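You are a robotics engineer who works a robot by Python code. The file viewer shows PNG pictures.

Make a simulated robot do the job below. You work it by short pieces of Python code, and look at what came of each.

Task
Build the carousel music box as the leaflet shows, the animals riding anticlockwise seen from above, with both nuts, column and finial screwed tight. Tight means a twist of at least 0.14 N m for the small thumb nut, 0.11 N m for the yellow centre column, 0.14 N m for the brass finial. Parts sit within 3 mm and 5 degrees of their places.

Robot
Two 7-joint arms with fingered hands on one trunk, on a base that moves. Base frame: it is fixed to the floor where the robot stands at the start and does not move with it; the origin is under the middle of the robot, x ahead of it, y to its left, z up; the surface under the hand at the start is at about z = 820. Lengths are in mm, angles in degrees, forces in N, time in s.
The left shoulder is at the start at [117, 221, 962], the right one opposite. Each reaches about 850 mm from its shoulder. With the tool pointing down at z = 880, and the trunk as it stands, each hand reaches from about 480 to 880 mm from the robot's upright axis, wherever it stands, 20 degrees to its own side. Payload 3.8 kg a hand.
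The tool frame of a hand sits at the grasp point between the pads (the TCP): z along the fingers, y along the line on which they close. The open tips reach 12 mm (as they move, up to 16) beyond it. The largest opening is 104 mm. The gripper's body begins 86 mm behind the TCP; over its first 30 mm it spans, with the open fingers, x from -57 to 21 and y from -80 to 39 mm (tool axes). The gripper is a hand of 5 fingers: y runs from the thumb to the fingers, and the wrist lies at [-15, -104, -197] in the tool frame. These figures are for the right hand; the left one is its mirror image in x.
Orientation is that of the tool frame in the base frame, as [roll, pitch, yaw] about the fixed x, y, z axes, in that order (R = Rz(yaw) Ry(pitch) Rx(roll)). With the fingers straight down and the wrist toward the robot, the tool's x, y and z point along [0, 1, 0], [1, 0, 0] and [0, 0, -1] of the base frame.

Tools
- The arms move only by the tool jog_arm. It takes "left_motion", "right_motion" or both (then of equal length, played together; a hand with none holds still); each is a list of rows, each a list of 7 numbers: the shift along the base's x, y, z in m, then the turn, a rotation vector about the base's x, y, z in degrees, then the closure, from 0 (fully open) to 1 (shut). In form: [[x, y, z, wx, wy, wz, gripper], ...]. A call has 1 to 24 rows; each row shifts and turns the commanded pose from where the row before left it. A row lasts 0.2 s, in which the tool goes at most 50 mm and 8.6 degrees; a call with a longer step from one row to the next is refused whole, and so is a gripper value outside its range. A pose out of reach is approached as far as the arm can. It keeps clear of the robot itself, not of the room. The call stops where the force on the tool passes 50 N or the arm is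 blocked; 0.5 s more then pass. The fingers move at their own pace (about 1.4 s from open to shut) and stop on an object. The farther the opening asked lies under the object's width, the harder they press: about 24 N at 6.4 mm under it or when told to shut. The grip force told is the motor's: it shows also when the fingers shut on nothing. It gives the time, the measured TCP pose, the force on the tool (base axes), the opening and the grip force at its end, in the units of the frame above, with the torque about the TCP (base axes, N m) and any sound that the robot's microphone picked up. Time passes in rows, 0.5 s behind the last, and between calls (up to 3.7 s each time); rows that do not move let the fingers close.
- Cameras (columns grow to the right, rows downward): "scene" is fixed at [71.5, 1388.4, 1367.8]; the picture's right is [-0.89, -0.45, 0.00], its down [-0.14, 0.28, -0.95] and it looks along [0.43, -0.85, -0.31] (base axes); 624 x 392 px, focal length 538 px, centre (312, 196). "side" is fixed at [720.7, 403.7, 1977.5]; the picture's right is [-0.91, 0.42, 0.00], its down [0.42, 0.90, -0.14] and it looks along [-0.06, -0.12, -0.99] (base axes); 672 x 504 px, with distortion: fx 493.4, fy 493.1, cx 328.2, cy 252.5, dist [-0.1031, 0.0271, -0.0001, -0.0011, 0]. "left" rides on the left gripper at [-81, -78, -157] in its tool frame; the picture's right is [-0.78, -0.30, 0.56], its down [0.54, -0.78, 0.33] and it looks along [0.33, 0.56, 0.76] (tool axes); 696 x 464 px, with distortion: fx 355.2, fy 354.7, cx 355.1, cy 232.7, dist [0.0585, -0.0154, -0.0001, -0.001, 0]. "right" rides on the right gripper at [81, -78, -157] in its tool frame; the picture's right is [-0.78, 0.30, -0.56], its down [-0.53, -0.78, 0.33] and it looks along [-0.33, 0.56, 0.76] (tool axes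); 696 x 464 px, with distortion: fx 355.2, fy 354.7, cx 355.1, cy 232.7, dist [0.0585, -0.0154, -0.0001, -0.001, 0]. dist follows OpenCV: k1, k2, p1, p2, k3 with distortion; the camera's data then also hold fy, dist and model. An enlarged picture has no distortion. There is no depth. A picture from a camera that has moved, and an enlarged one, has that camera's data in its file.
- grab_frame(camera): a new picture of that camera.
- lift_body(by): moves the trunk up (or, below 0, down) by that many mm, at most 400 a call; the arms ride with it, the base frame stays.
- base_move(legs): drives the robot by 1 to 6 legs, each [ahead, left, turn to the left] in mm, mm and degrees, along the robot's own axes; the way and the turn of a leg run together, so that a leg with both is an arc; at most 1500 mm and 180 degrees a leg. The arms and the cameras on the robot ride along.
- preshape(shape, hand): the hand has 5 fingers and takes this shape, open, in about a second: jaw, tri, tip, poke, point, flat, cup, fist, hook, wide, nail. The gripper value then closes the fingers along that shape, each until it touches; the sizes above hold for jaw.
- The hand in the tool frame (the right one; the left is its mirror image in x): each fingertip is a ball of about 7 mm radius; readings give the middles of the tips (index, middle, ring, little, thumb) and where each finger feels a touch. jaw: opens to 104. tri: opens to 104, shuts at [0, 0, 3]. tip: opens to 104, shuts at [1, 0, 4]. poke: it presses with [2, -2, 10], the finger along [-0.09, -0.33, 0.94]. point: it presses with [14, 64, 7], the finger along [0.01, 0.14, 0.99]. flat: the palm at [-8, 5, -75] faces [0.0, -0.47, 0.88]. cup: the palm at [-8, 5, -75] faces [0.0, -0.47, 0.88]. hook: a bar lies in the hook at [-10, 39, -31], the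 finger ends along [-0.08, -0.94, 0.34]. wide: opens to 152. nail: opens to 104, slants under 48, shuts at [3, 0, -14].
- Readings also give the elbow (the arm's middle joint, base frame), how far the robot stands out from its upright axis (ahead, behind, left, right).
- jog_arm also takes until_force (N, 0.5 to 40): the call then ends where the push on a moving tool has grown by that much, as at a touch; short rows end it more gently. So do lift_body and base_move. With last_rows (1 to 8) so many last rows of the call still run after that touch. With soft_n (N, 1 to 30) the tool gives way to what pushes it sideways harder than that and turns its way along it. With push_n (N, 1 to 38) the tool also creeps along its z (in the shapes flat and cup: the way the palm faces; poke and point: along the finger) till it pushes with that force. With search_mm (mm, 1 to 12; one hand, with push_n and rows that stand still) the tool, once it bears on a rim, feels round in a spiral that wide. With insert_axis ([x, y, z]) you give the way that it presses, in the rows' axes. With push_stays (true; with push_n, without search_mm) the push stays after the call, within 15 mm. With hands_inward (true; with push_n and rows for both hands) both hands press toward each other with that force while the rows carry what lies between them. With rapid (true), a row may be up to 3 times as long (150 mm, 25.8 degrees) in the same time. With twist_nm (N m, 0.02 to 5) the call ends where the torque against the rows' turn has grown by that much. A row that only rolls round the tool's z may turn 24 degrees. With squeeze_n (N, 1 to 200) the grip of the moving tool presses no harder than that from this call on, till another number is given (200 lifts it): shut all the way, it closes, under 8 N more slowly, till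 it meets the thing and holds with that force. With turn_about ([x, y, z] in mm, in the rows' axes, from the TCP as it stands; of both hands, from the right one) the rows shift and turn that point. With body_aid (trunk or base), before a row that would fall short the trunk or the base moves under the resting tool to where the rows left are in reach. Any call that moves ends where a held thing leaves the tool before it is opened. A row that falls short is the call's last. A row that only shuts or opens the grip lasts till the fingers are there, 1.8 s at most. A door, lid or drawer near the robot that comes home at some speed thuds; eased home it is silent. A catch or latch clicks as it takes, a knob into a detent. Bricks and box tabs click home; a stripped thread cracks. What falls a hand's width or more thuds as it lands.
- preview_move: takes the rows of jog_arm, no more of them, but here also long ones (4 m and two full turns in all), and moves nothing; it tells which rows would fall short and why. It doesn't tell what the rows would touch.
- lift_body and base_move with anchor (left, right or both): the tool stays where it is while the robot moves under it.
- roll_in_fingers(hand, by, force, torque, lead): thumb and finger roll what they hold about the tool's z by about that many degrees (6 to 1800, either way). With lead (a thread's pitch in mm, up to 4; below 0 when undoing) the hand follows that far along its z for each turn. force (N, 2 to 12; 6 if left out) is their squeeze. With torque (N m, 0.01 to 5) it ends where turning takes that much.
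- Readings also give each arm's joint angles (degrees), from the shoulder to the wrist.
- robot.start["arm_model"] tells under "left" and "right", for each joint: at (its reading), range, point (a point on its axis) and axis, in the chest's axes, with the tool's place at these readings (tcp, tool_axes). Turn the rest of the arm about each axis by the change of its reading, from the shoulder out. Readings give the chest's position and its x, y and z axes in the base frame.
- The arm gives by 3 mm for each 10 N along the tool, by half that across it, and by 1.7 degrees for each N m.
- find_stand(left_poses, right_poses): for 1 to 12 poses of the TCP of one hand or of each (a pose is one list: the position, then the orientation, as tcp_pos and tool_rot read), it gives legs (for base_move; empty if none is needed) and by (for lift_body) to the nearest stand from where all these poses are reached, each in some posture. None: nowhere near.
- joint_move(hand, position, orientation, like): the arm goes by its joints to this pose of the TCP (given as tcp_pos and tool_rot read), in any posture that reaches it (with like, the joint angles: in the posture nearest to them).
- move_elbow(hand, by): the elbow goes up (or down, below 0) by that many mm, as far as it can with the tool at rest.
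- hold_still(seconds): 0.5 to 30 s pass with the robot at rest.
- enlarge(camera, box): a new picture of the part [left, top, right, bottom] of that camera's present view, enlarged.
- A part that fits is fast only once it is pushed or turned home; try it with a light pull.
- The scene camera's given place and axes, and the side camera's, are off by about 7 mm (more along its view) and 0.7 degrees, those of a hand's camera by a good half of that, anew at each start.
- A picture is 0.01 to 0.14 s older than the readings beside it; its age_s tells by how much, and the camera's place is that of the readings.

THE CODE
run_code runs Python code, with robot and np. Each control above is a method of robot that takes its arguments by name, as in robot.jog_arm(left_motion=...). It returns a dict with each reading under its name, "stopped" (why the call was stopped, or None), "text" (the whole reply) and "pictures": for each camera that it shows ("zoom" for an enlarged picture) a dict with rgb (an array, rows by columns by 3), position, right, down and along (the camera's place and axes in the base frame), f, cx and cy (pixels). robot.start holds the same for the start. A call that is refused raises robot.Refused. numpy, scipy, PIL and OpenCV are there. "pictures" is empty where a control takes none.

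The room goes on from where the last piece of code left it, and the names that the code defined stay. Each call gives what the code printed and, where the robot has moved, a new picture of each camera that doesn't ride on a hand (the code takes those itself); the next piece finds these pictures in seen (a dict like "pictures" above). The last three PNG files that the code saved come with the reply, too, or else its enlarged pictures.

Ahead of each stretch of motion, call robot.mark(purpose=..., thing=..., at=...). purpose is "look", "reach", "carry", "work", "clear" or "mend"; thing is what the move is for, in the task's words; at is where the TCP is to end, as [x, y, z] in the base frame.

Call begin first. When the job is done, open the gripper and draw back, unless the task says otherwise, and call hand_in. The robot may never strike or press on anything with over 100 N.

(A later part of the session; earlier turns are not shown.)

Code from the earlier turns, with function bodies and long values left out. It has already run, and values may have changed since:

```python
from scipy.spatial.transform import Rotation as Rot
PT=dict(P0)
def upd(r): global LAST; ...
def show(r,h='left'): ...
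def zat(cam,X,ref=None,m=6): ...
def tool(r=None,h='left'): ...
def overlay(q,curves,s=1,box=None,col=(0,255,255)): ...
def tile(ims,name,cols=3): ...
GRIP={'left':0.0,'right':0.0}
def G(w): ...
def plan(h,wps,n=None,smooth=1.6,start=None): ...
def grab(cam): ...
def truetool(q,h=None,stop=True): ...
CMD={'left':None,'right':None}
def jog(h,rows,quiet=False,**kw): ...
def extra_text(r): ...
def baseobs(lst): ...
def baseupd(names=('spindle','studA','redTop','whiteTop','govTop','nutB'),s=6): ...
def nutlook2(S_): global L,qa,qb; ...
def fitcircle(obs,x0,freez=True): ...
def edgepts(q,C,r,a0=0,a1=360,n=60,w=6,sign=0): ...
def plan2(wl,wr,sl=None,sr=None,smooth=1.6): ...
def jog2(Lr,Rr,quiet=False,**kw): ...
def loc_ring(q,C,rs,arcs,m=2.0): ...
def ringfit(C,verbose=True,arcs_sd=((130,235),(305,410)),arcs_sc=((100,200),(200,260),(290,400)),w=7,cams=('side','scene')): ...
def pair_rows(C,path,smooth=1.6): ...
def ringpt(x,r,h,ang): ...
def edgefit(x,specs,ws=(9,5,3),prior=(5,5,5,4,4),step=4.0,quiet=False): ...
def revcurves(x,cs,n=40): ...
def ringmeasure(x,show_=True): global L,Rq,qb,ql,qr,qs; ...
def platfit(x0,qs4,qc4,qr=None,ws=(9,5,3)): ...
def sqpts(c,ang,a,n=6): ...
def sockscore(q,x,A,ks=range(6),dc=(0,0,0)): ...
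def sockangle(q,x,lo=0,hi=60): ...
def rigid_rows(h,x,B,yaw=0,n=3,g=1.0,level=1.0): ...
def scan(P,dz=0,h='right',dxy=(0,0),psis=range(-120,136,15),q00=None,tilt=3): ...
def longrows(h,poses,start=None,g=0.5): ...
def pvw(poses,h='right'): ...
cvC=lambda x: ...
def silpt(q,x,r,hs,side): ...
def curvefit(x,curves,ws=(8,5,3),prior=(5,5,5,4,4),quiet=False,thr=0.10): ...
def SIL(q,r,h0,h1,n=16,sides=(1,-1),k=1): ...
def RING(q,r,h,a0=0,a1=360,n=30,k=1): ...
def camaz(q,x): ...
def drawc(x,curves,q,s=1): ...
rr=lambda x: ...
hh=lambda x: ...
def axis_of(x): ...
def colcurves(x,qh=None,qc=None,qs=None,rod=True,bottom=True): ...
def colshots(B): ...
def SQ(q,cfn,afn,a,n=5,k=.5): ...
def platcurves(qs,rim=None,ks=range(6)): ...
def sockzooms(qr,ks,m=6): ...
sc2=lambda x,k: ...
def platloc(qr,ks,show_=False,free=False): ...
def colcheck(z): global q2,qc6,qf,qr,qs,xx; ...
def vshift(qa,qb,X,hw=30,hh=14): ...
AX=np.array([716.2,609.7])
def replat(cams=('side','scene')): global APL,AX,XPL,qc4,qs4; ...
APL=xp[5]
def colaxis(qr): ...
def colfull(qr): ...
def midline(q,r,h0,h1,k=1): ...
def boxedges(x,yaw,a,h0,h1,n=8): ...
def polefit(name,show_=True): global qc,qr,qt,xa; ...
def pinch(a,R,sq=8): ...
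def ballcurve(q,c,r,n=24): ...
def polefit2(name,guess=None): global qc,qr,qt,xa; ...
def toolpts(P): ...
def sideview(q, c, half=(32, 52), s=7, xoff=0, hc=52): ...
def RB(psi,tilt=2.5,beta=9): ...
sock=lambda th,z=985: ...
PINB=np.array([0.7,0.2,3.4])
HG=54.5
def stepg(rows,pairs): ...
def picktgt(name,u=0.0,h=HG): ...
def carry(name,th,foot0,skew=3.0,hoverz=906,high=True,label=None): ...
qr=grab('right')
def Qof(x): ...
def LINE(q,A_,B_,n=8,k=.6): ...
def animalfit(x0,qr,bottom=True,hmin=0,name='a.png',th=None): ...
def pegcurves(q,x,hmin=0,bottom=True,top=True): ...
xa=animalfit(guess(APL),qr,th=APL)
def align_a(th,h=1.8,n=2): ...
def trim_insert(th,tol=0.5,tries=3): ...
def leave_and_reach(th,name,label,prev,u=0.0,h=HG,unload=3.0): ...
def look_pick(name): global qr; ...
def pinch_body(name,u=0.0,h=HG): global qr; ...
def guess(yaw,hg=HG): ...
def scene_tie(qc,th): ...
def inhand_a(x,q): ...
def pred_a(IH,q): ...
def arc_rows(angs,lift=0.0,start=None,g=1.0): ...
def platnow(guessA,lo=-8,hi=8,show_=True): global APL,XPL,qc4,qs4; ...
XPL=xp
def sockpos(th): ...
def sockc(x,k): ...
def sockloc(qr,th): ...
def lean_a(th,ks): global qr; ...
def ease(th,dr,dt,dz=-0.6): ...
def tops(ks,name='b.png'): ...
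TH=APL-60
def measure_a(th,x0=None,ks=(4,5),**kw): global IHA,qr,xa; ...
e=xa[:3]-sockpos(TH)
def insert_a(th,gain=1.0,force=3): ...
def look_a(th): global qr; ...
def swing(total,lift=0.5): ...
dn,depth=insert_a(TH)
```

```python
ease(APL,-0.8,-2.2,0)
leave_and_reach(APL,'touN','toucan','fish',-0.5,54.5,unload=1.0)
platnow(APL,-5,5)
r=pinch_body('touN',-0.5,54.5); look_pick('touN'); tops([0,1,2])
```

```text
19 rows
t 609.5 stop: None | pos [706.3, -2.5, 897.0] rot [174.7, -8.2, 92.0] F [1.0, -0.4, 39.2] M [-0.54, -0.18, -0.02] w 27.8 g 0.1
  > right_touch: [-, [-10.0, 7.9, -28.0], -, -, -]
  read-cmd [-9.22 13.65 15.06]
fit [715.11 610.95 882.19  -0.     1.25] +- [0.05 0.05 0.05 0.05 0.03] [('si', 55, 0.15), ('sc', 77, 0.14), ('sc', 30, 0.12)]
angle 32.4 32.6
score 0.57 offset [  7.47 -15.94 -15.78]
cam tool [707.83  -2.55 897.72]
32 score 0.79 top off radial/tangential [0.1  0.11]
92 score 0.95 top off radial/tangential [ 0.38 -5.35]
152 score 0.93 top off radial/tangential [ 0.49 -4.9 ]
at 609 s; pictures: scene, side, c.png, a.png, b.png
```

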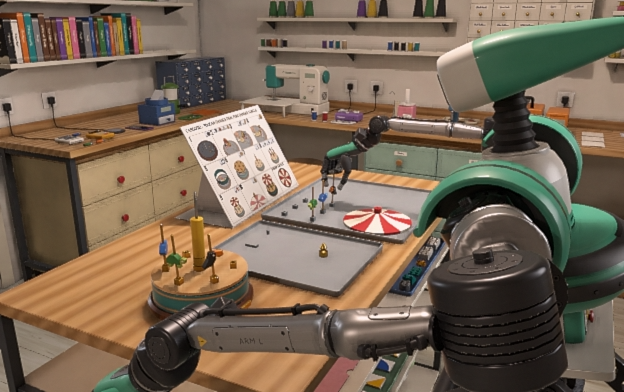

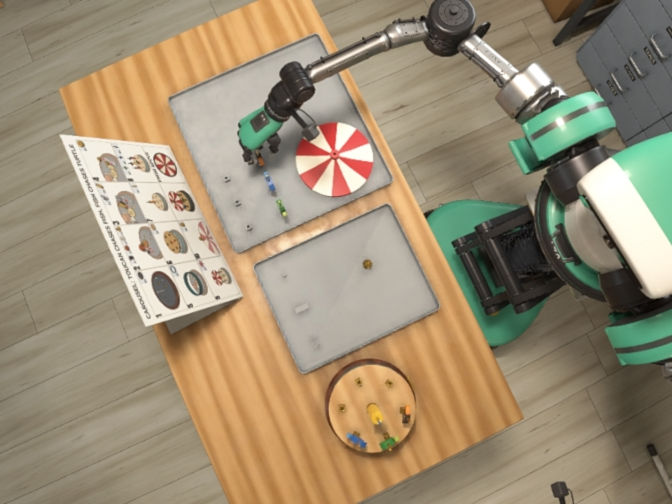

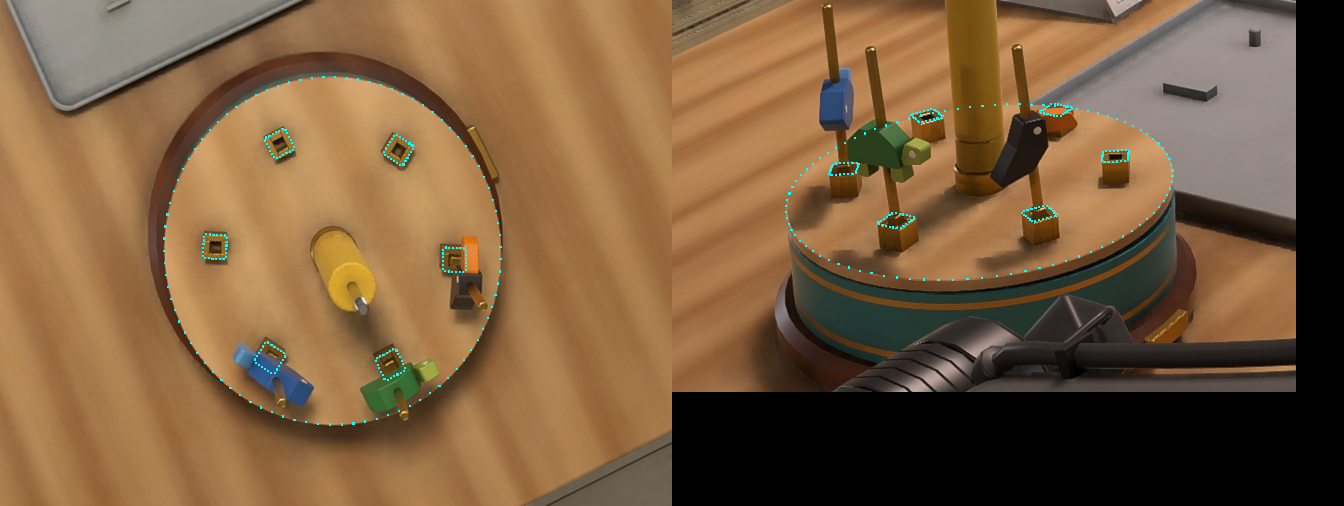

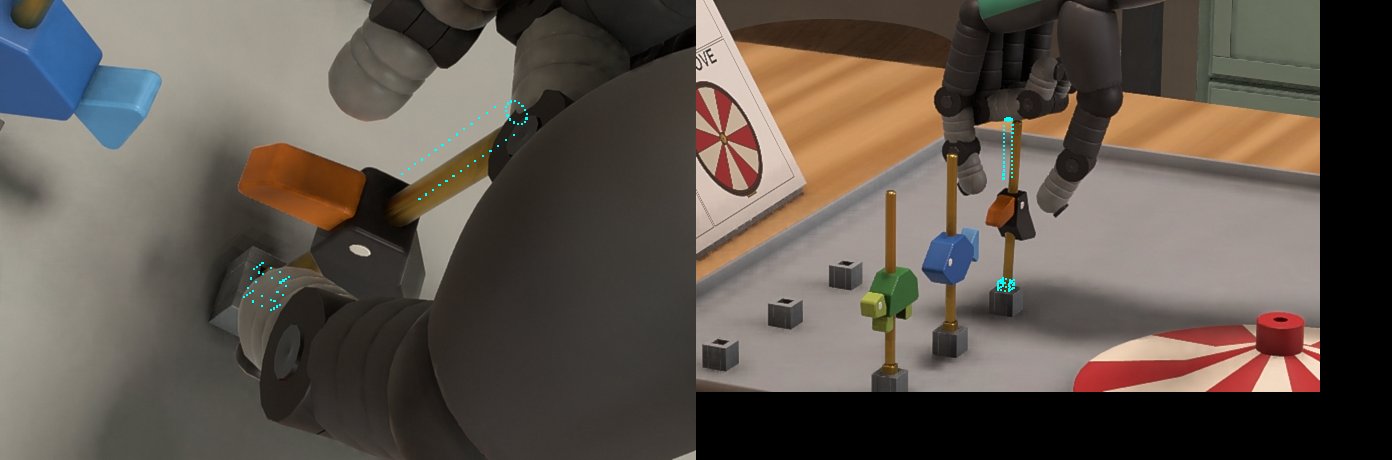

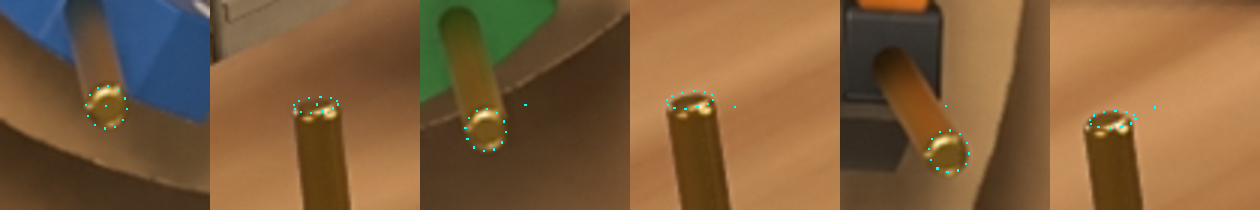

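```python
robot.mark(purpose='mend',thing='toucan',at=[715,-16,915])
r=jog('right',[[-0.004,0.006,0.016,0,0,0,G(28)],[0,0,0.012,0,0,0,G(28)],[0.004,-0.006,0.005,0,0,0,G(28)],[0,0,0,0,0,0,G(28)]]); print(r['chest position'])
a,R=polefit2('touN')
```

```text
t 610.7 stop: None | pos [702.8, -3.3, 904.0] rot [176.7, -8.8, 91.7] F [-2.4, 0.4, 4.4] M [-0.05, -0.13, -0.02] w 27.9 g 0.1
  > right_touch: [-, [-10.5, 16.8, -20.0], -, -, -]
  read-cmd [-12.72  12.85 -10.94]
[130.9, 461.6, 1094.8]
top [710.88 -11.41 924.2 ] 0.65 holder [716.6  -14.69] lean [-3.28  1.88] pole in tool [-9.64  6.33  2.69] tips [[-0.1, 19.9, 4.2], [0.0, -21.5, 2.8]]
at 611 s; pictures: scene, side, a.png
```

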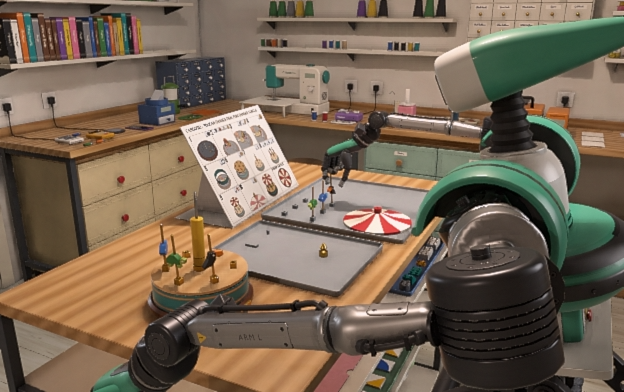

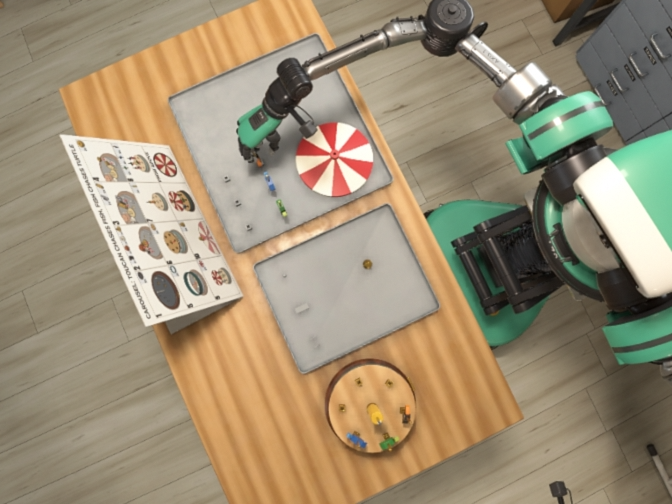

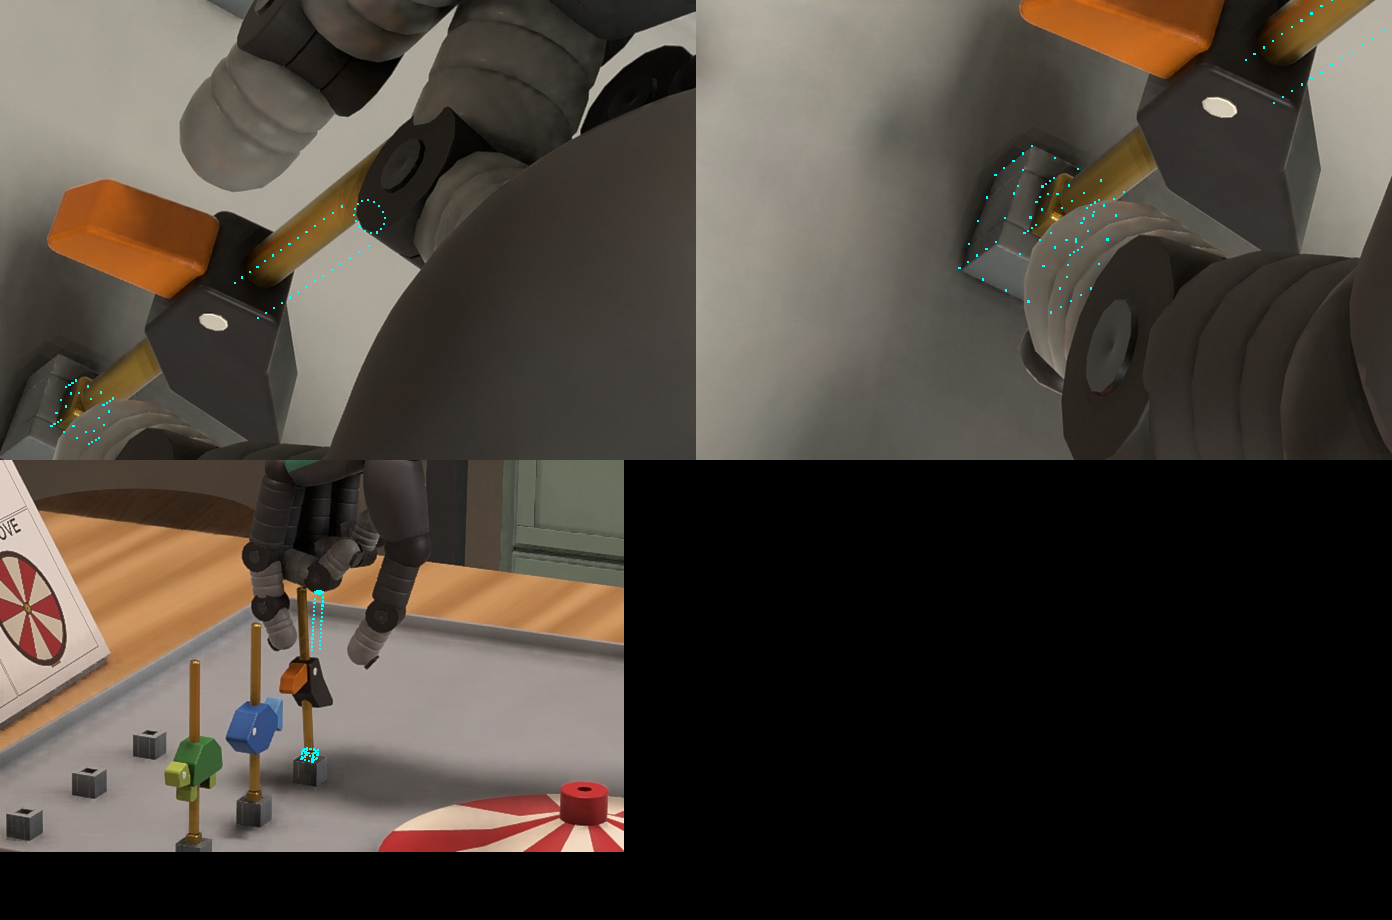

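```python
print(r['text'])
print(robot.preview_move(right_motion=[[0,0,0.015,0,0,0,G(28)],[0,0,0.015,0,0,0,G(28)],[0.013,-0.013,0,0,0,0,G(28)],[0,0,-0.05,0,0,0,G(28)]])['text'])
```

```text
time: 610.7
left_tcp_pos: [539.9, 966.6, 840.9]
left_tool_rot: [179.9, 0.1, 89.8]
left_ft_force: [0.2, 0.7, 0.6]
left_moment: [0.02, 0.0, -0.02]
left_width: 29.5
left_grasp_force: 0.0
left_shape: tri
left_fingertips: [[-7.5, 21.3, 4.4], [8.7, 21.2, 4.0], [24.7, -6.8, -54.8], [36.3, -7.8, -62.1], [1.2, -22.8, 2.7]]
left_joint angles: [65.6, 109.6, -70.3, 110.7, 93.4, -34.7, 3.9]
left_elbow: [120.4, 969.3, 1139.8]
right_tcp_pos: [702.8, -3.3, 904.0]
right_tool_rot: [176.7, -8.8, 91.7]
right_ft_force: [-2.4, 0.4, 4.4]
right_moment: [-0.05, -0.13, -0.02]
right_width: 27.9
right_grasp_force: 0.1
right_shape: tip
right_fingertips: [[-0.1, 19.9, 4.2], [-8.5, -2.0, -41.6], [-25.0, -7.1, -55.4], [-36.4, -8.3, -62.4], [0.0, -21.5, 2.8]]
right_touch: [-, [-10.5, 16.8, -20.0], -, -, -]
right_joint angles: [95.7, 77.1, -81.5, 80.5, 95.7, -51.4, 2.0]
right_elbow: [260.9, -40.2, 1078.1]
right joints allow a turn about the tool's z of: [130.0, -60.0]
trunk travel left (down, up): [-170.0, 287.0]
robot x, y, heading: [98.8, 460.8, -0.2]
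stands out: [653.0, 364.0, 571.0, 552.0]
chest position: [130.9, 461.6, 1094.8]
chest axes: [[0.9776, -0.0058, -0.2105], [0.0058, 1.0, -0.0005], [0.2105, -0.0008, 0.9776]]
every row is in reach
right fingertips at the last pose, as now bent (base frame): [[738.0, -15.0, 878.0], [713.0, -31.0, 920.0], [708.0, -49.0, 932.0], [707.0, -62.0, 936.0], [695.0, -16.0, 877.0]]
at 611 s; pictures: scene, side
```

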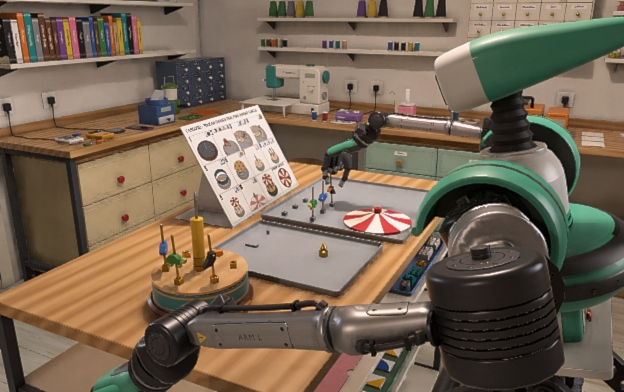

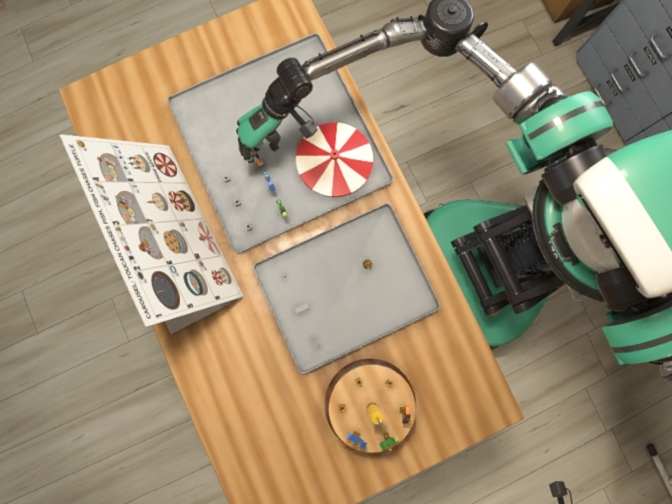

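```python
def jog(h,rows,quiet=False,**kw):
    for i in range(0,len(rows),24):
        rr=rows[i:i+24]; r=upd(robot.jog_arm(**{h+'_motion':rr},**kw)); GRIP[h]=rr[-1][6]
        if r['stopped'] or CMD[h] is None or 'push_n' in kw: CMD[h]=tool(h=h)
        else:
            P_,R_=CMD[h]
            for w in rr: P_=P_+1000*np.array(w[:3]); R_=Rot.from_rotvec(np.radians(w[3:6])).as_matrix()@R_
            CMD[h]=(P_,R_); e=tool(h=h)[0]-P_; ea=np.degrees(Rot.from_matrix(tool(h=h)[1]@R_.T).magnitude())
            if np.linalg.norm(e)>5 or ea>1.8: print('!! off the commanded pose by',e,round(ea,1)); CMD[h]=tool(h=h); quiet=False
        if r['stopped'] or 'short' in r['text']: quiet=False
        if r['stopped']: break
    if not quiet: show(r,h); extra_text(r); print('  read-cmd',tool(h=h)[0]-CMD[h][0])
    return r
CMD['right']=(np.array([703,-3.3,902.5]),tool(h='right')[1])
tgt,Rk=picktgt('touN',-0.5,54.5)
rows=plan('right',[dict(d=[0,0,16],v=12),dict(p=[tgt[0],tgt[1],920],R=Rk,v=12)],start=CMD['right'],smooth=0.8); r=jog('right',stepg(rows,[(0,28)]))
a,R=polefit2('touN',[718,-14])
```

```text
t 611.9 stop: None | pos [717.1, -14.8, 918.1] rot [177.8, -9.2, 91.1] F [-0.4, -0.2, -0.1] M [0.0, 0.0, 0.02] w 28.1 g 0.1
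  read-cmd [ 1.58  1.35 -1.9 ]
top [722.63 -13.5  924.2 ] 1.28 holder [716.7  -13.53] lean [3.4  0.02] pole in tool [-0.1   3.48  3.92] tips [[-0.1, 19.9, 4.2], [0.0, -21.5, 2.8]]
at 612 s; pictures: scene, side, a.png
```

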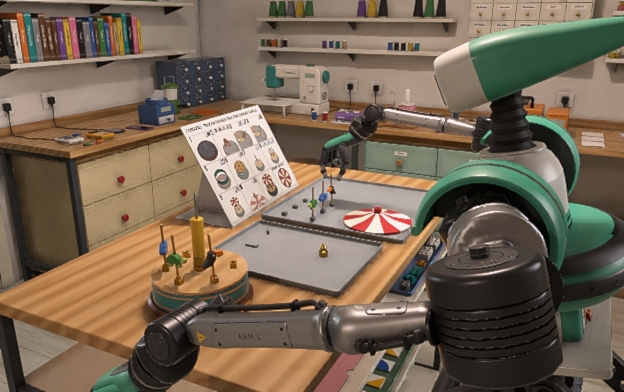

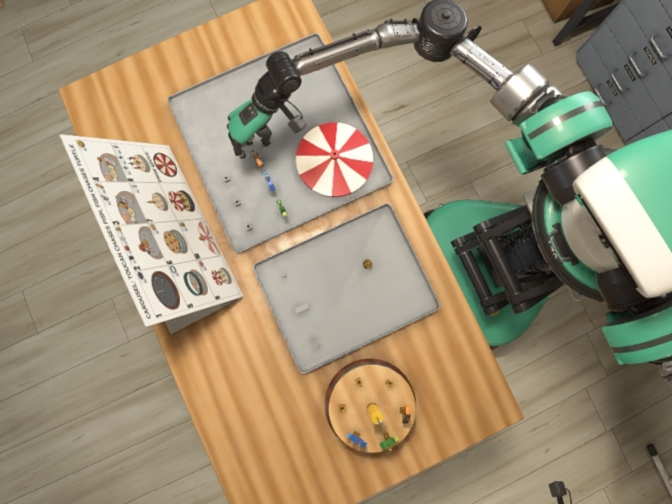

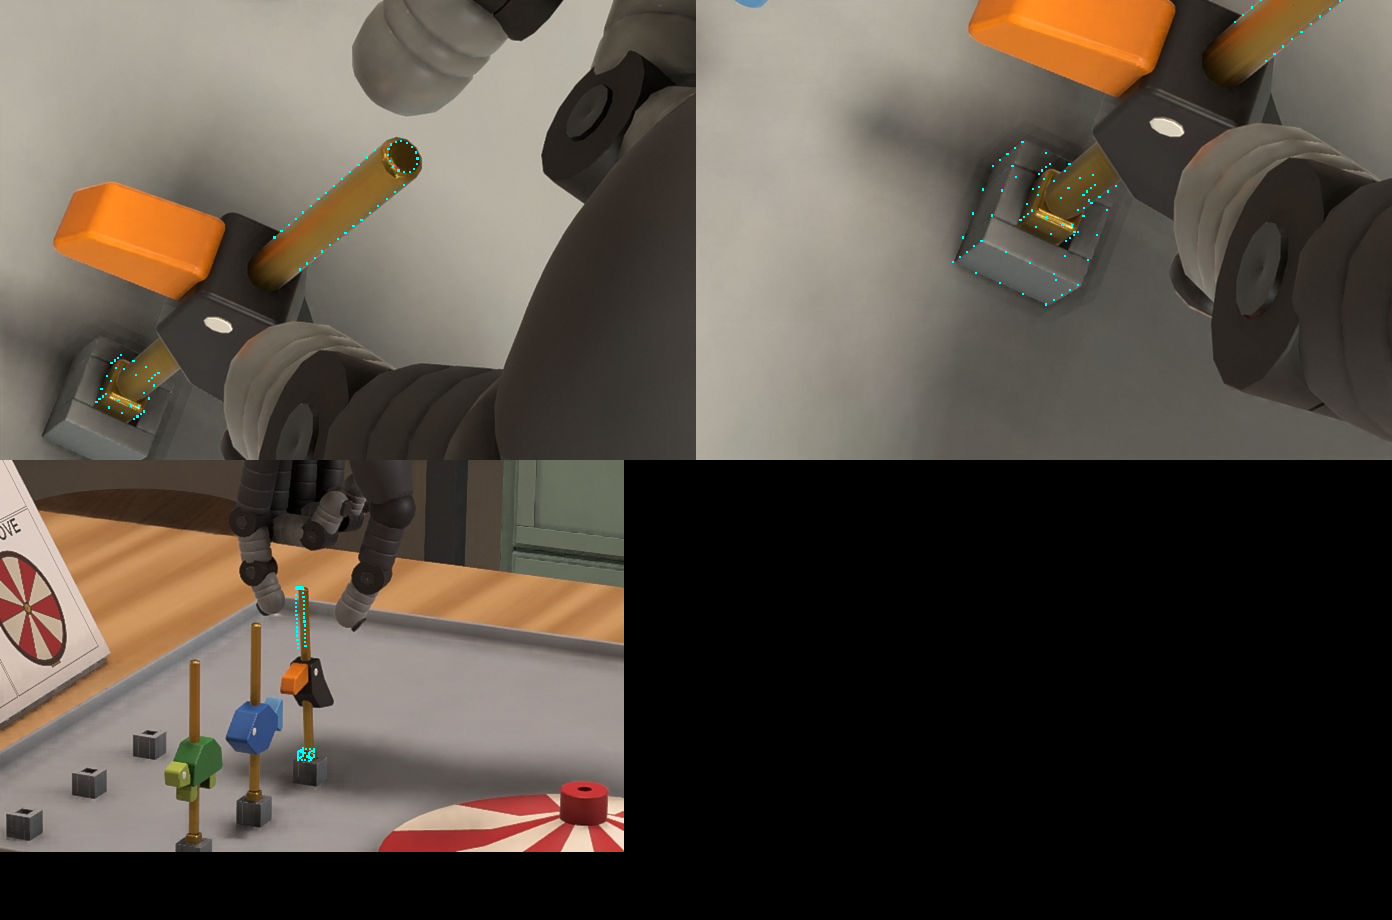

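```python
robot.mark(purpose='reach',thing='toucan',at=tgt.round().tolist())
p,R=truetool(qr); e=np.r_[xa[0],xa[1]-0.5,824.2+54.5]-(p+R@PINB); print(e)
r=jog('right',[[e[0]/2000,e[1]/2000,e[2]/7000,0,0,0,G(28)]]*2+[[0,0,e[2]/7000,0,0,0,G(28)]]*5,until_force=4)
if not r['stopped']: r=jog('right',[[0,0,0,0,0,0,1.0]],squeeze_n=7)
look_pick('touN')
```

```text
[ -2.09  -1.19 -37.05]
t 613.9 stop: None | pos [713.6, -15.9, 882.3] rot [177.8, -9.2, 91.1] F [-0.1, -0.2, -0.1] M [0.02, 0.01, 0.0] w 28.1 g 0.0
  read-cmd [ 0.17  1.43 -0.65]
t 615.4 stop: None | pos [713.6, -16.0, 882.4] rot [177.8, -9.2, 91.2] F [0.2, -0.5, 0.3] M [0.04, -0.03, -0.01] w 8.0 g 7.0
  > left_mean force: [-0.12, 0.11, 0.14]
  > right_touch: [[1.3, 4.4, 4.2], -, -, -, [1.6, -6.8, 3.1]]
  read-cmd [ 0.17  1.33 -0.55]
cam tool [713.8  -14.6  882.87]
at 615 s; pictures: scene, side, a.png
```

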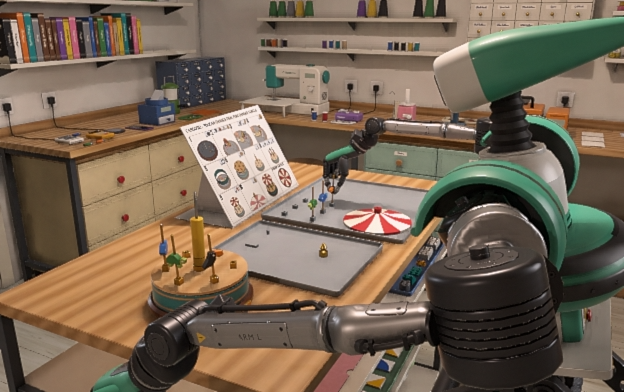

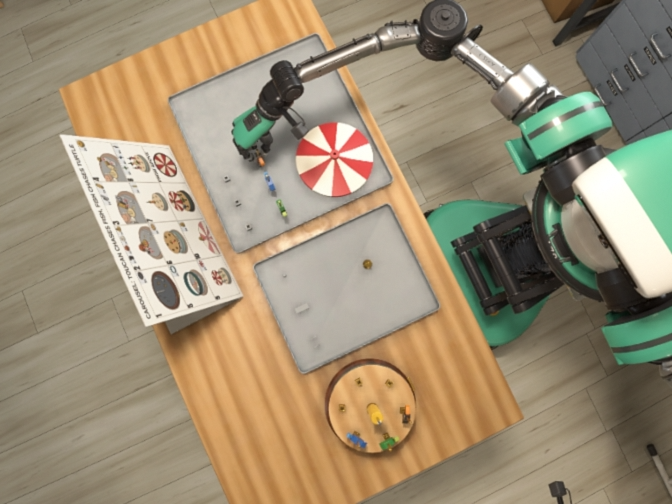

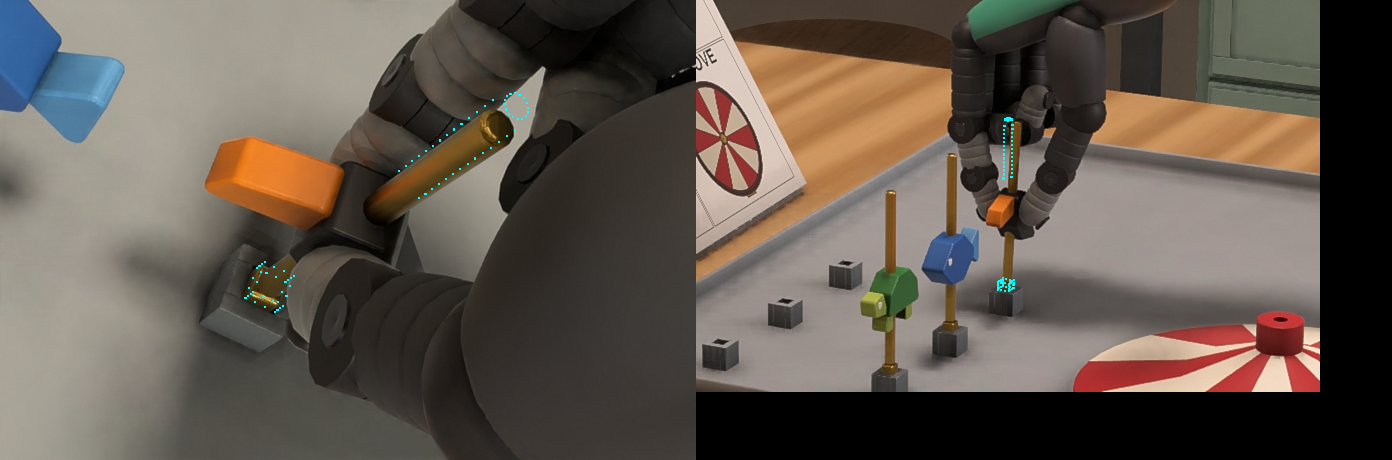

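```python
TH=APL-60
foot0=np.r_[PT['touN'][:2],824.2]+[-0.5,0.5,0]; r=carry('touN',TH,foot0,skew=2.0,high=True,label='toucan',hoverz=906.5)
measure_a(TH);
```

```text
22 rows
t 620.2 stop: None | pos [771.6, 579.5, 963.9] rot [177.9, -9.5, 60.9] F [1.1, 0.2, -0.1] M [-0.04, 0.01, -0.01] w 7.3 g 6.5
  > right_touch: [[0.6, 4.6, 4.1], -, -, -, [1.0, -6.9, 3.1]]
  read-cmd [ 0.42 -0.29 -0.8 ]
platform seen [715.1  610.38 881.13  32.4 ]
socket resid [-0.03  0.1 ]
scene tie px [0.   0.75]
animal [774.38 581.84 906.46  -1.73   0.75 -30.92]
foot-socket [0.64 1.13 5.4 ] rad/tan [0.04 1.3 ] yaw -3.3
at 620 s; pictures: scene, side, c.png, a.png
```

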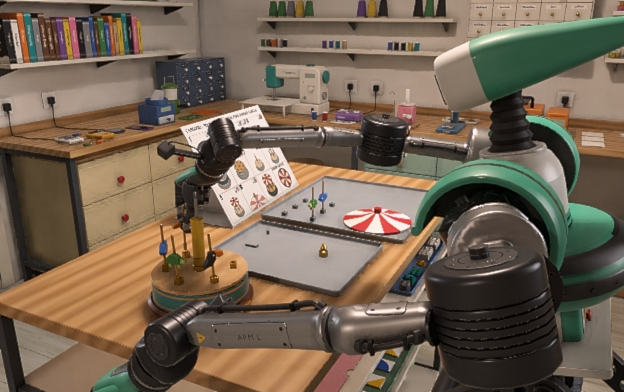

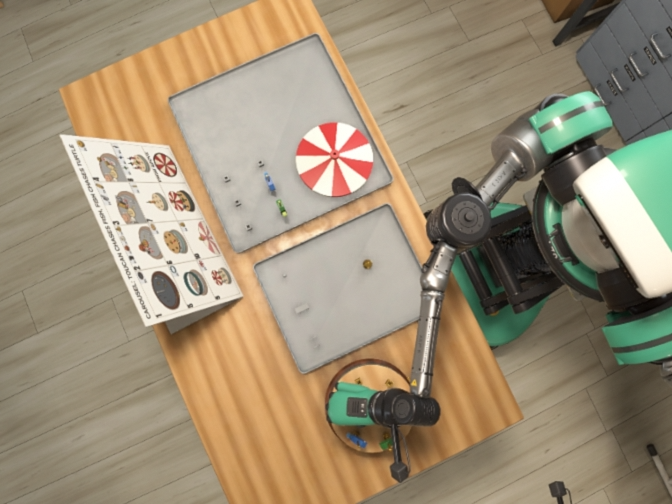

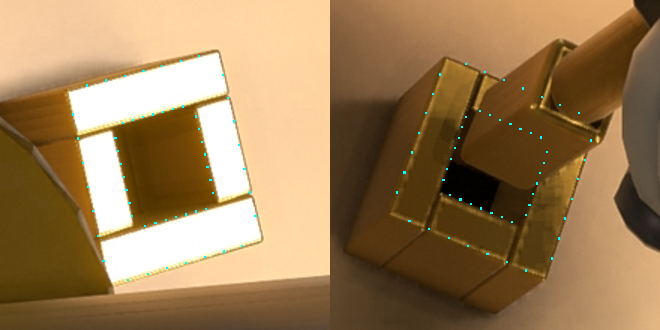

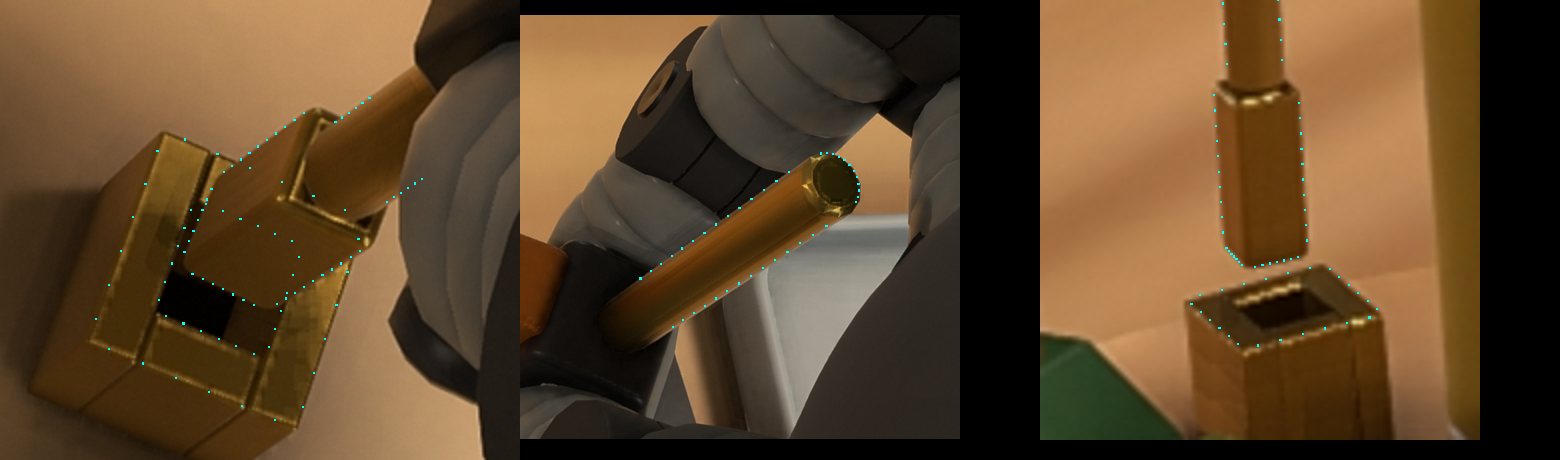

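```python
def insert_a(th,gain=1.0,force=3):
    e=xa[:3]-sockpos(th); z0=tool(h='right')[0][2]; depth=e[2]+12.4; d0=float(np.clip(e[2]-1.5,0.3,4.5)); yw=float(np.clip(th-xa[5],-4,4))*0.7
    ln=-(axis_of(xa)-axis_of(XPL))[:2]*(52-12)*0.8
    rows=[[-gain*e[0]/1000,-gain*e[1]/1000,-d0/2000,0,0,yw,1.0],[0,0,-d0/2000,0,0,0,1.0],[0,0,-0.0007,0,0,0,1.0],[0,0,-0.001,0,0,0,1.0],[0,0,-0.0015,0,0,0,1.0]]+[[ln[0]/5000,ln[1]/5000,-(depth+2.0-3.2-d0)/5000,0,0,0,1.0]]*5
    r=jog('right',rows,until_force=force); dn=z0-tool(h='right')[0][2]; print('went down',round(dn,1),'of',round(depth,1)); return dn,depth
def swing(total,lift=0.5):
    p0=tool(h='right')[0]; w=np.array([1,2,3.5,5,6.2,7,7.2,7.2,7,6.2,5,3.5,2]); w=w*total/w.sum()
    robot.mark(purpose='work',thing='wooden platform',at=(np.r_[AX,0]+Rot.from_euler('z',total,degrees=True).apply(p0-np.r_[AX,0])).round().tolist())
    return jog('right',arc_rows(w,lift,start=p0),until_force=5)
dn,depth=insert_a(TH)
if dn>depth-1.8:
    swing(31-TH+3.0); platnow(31); look_a(APL)
else: look_a(TH)
```

```text
t 622.6 stop: None | pos [772.5, 580.3, 944.3] rot [178.3, -9.2, 63.1] F [-0.8, -0.3, 2.3] M [0.03, 0.0, -0.02] w 7.3 g 6.5
  > right_touch: [[1.0, 6.1, 3.5], -, -, -, [1.3, -7.1, 2.8]]
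  read-cmd [ 0.99  1.37 -0.6 ]
went down 19.6 of 17.8
t 626.4 stop: None | pos [769.5, 646.5, 945.1] rot [178.0, -9.1, 124.7] F [0.5, -0.5, 1.0] M [-0.01, -0.01, -0.05] w 7.9 g 7.1
  > right_touch: [[0.4, 4.7, 4.7], -, -, -, [1.5, -6.8, 3.2]]
  read-cmd [ 1.33  0.48 -0.3 ]
fit [715.07 610.77 882.12   0.36   1.11] +- [0.07 0.06 0.07 0.05 0.04] [('si', 39, 0.18), ('sc', 75, 0.24), ('sc', 30, 0.13)]
angle 32.0 32.4
at 626 s; pictures: scene, side, c.png, b.png
```

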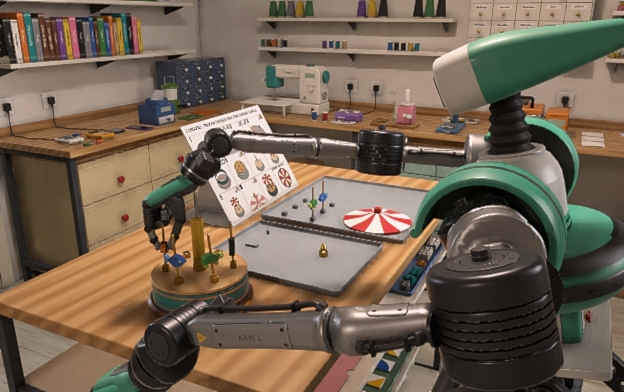

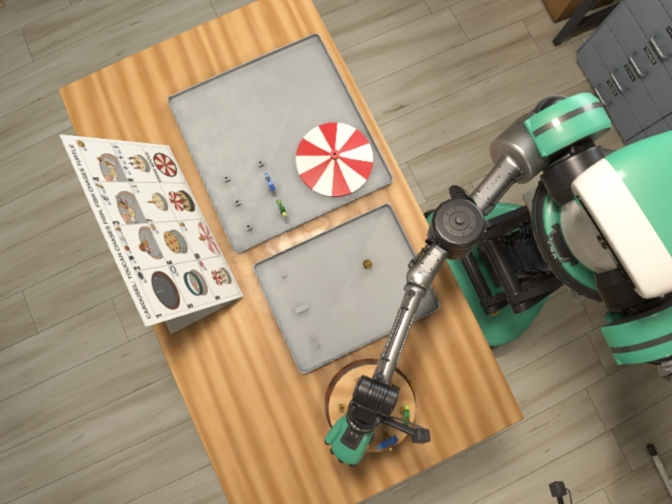

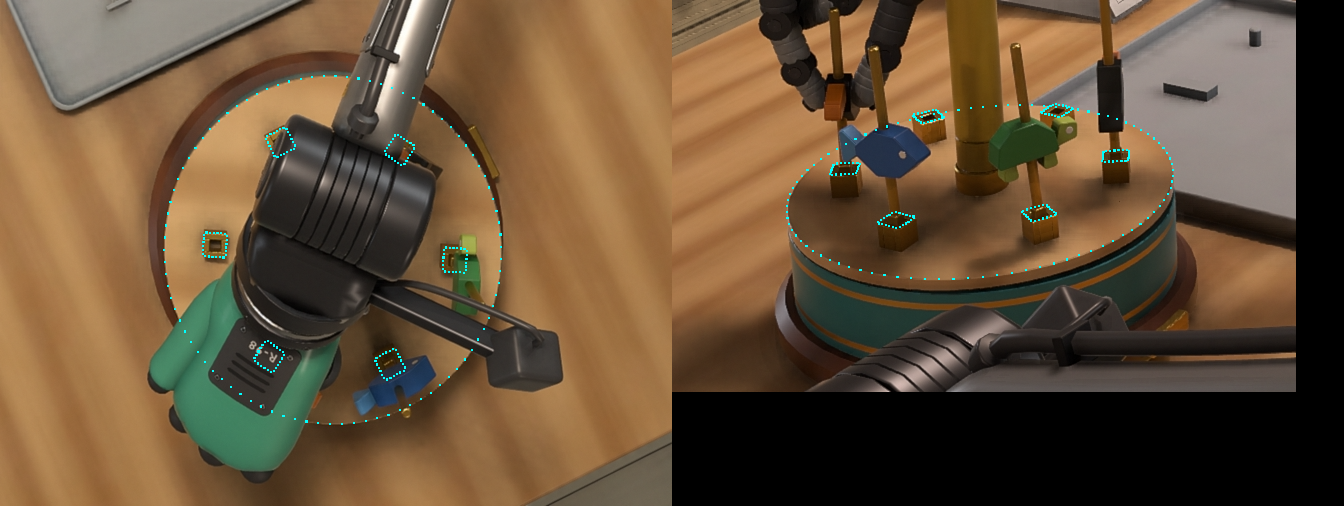

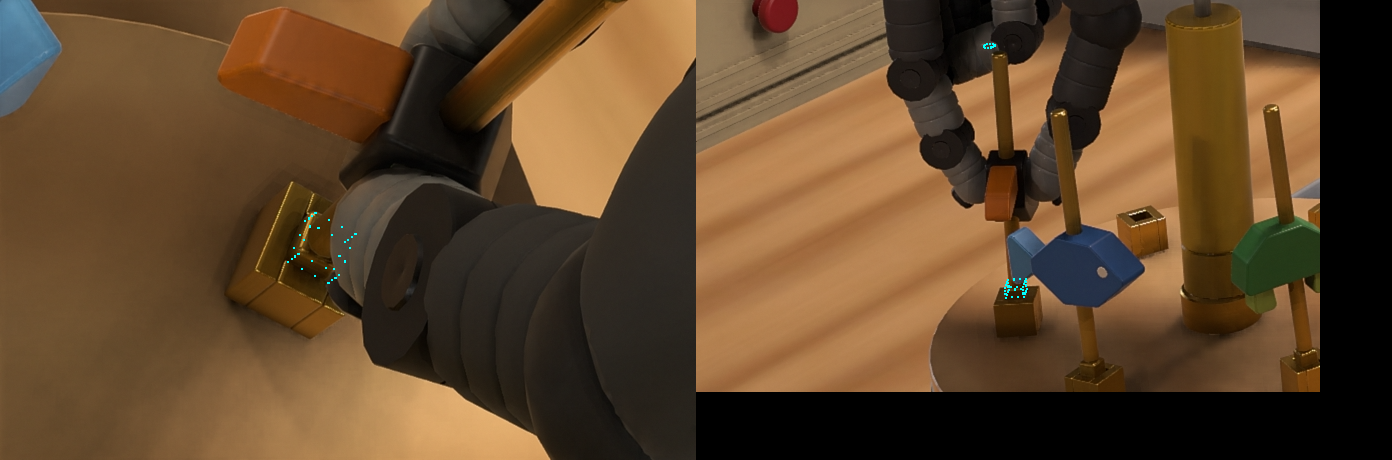

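```python
def leave_and_reach(th,name,label,prev,u=0.0,h=HG,unload=1.0):
    p0,R0=CMD['right']; C0=np.r_[AX,0]
    def rot(a,dz,dr=0):
        Q=Rot.from_euler('z',a,degrees=True); v=Q.apply(p0-C0); v[:2]*=1+dr/66; return C0+v+[0,0,dz],Q.as_matrix()@R0
    (pa,Ra),(pb,Rb)=rot(-9,14,0.5),rot(-30,42,4)
    robot.mark(purpose='clear',thing=prev,at=pb.round().tolist())
    rows=[[0,0,unload/1000,0,0,0,G(28)],[0,0,0,0,0,0,G(28)]]; p1=p0+[0,0,unload]
    rows+=stepg(plan('right',[dict(p=pa,R=Ra,v=13),dict(p=pb,R=Rb,v=28)],start=(p1,R0),smooth=0.8),[(0,28)])
    r=jog('right',rows,quiet=True)
    if r['stopped']: return r
    tgt,Rk=picktgt(name,u,h); robot.mark(purpose='reach',thing=label,at=tgt.round().tolist())
    p2=CMD['right'][0]
    rows=plan('right',[dict(p=[790,p2[1]-110,1000],R=Rk,v=46),dict(p=[tgt[0]+6,tgt[1]+50,965],v=48),dict(p=[tgt[0],tgt[1],942],v=28),dict(p=[tgt[0],tgt[1],925],v=14)],start=CMD['right'],smooth=1.5)
    r=jog('right',stepg(rows,[(0,28)]))
    e=tool(h='right')[0]-np.r_[tgt[:2],925]
    if r['stopped'] or np.linalg.norm(e[:2])>4: print('off target',e); return None
    d=(tgt-CMD['right'][0]); d[:2]=0.5*d[:2]-0.5*e[:2]
    return jog('right',[[d[0]/2000,d[1]/2000,d[2]/6000,0,0,0,G(28)]]*2+[[0,0,d[2]/6000,0,0,0,G(28)]]*4,until_force=4)
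ease(APL,1.5,-2.2,0)
r=leave_and_reach(APL,'turN','turtle','toucan',0,54.5)
platnow(APL,-5,5)
if r and not r['stopped']: r=pinch_body('turN',0,54.5)
look_pick('turN'); tops([0,1,2,3])
```

```text
t 632.4 stop: None | pos [715.0, 117.4, 924.2] rot [178.1, -9.1, 90.8] F [-0.2, -0.2, 0.4] M [-0.01, -0.03, 0.03] w 25.6 g 0.0
  read-cmd [ 1.3   0.79 -0.8 ]
t 634.6 stop: None | pos [714.4, 117.0, 881.1] rot [178.0, -9.1, 90.9] F [0.8, 0.1, -0.7] M [0.03, 0.02, 0.0] w 25.6 g 0.0
  read-cmd [ 1.34  0.79 -0.84]
fit [715.22 610.88 882.23  -0.74   1.09] +- [0.04 0.04 0.06 0.05 0.04] [('si', 55, 0.13), ('sc', 71, 0.19), ('sc', 30, 0.2)]
angle 32.0 32.2
score 1.04 offset [-0.88 -1.62  0.68]
t 636.3 stop: None | pos [713.4, 116.4, 881.2] rot [178.0, -9.1, 90.9] F [-0.7, -0.5, -0.6] M [0.02, -0.02, -0.01] w 7.4 g 7.2
  > right_touch: [[0.3, 5.3, 3.5], -, -, -, [0.9, -6.4, 3.1]]
  read-cmd [ 1.22  1.81 -1.41]
[2.0, 9.9, 3.7] [-0.4, -12.5, 3.6]
cam tool [714.84 117.31 880.09]
32 score 0.87 top off radial/tangential [ 0.12 -0.1 ]
92 score 1.02 top off radial/tangential [0.07 0.25]
152 score 0.88 top off radial/tangential [ 0.32 -5.06]
212 score 1.02 top off radial/tangential [-0.14 -4.95]
at 636 s; pictures: scene, side, c.png, a.png, b.png
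```

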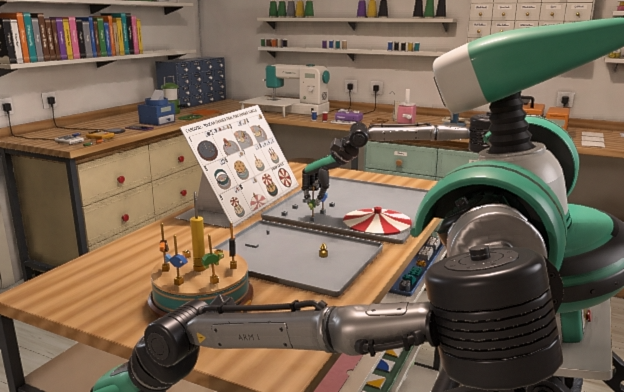

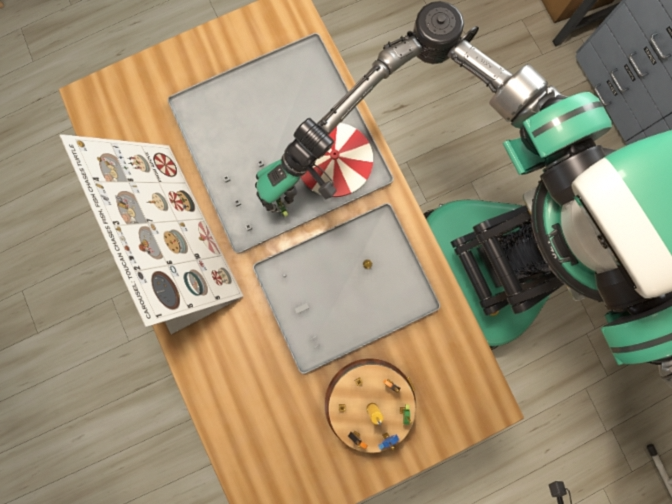

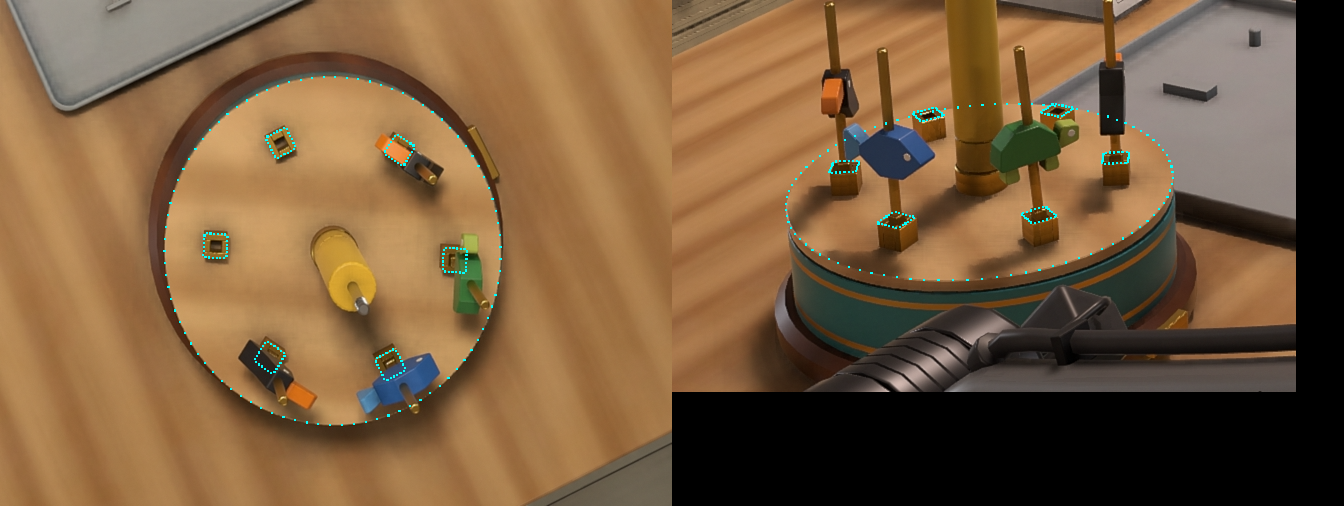

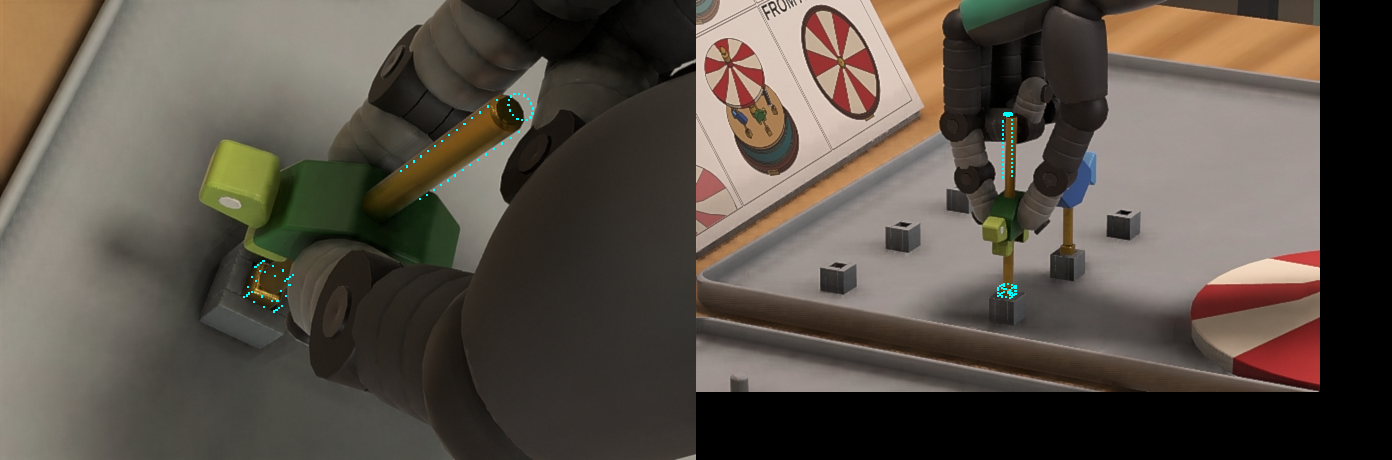

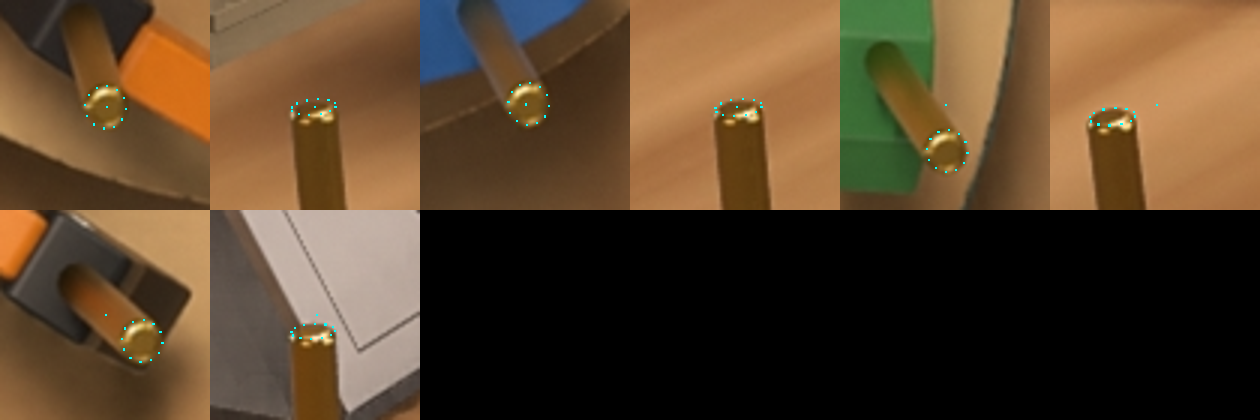

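```python
TH=APL-60
foot0=np.r_[PT['turN'][:2],824.2]+[-0.3,0.5,0]; r=carry('turN',TH,foot0,skew=2.5,high=False,label='turtle',hoverz=907)
measure_a(TH);
```

```text
19 rows
t 640.6 stop: None | pos [772.8, 580.1, 961.3] rot [178.1, -9.2, 59.9] F [0.1, -0.1, -0.3] M [0.03, -0.05, -0.01] w 8.7 g 6.9
  > right_touch: [[0.4, 4.8, 4.5], -, -, -, [0.1, -7.6, 2.6]]
  read-cmd [ 0.69  1.41 -2.7 ]
platform seen [714.78 611.05 882.75  32.01]
socket resid [-0.01  0.16]
scene tie px [-0.25  0.75]
animal [775.11 581.15 903.88  -0.57  -0.29 -29.06]
foot-socket [1.72 0.98 2.1 ] rad/tan [1.06 1.67] yaw -1.1
at 641 s; pictures: scene, side, c.png, a.png
```

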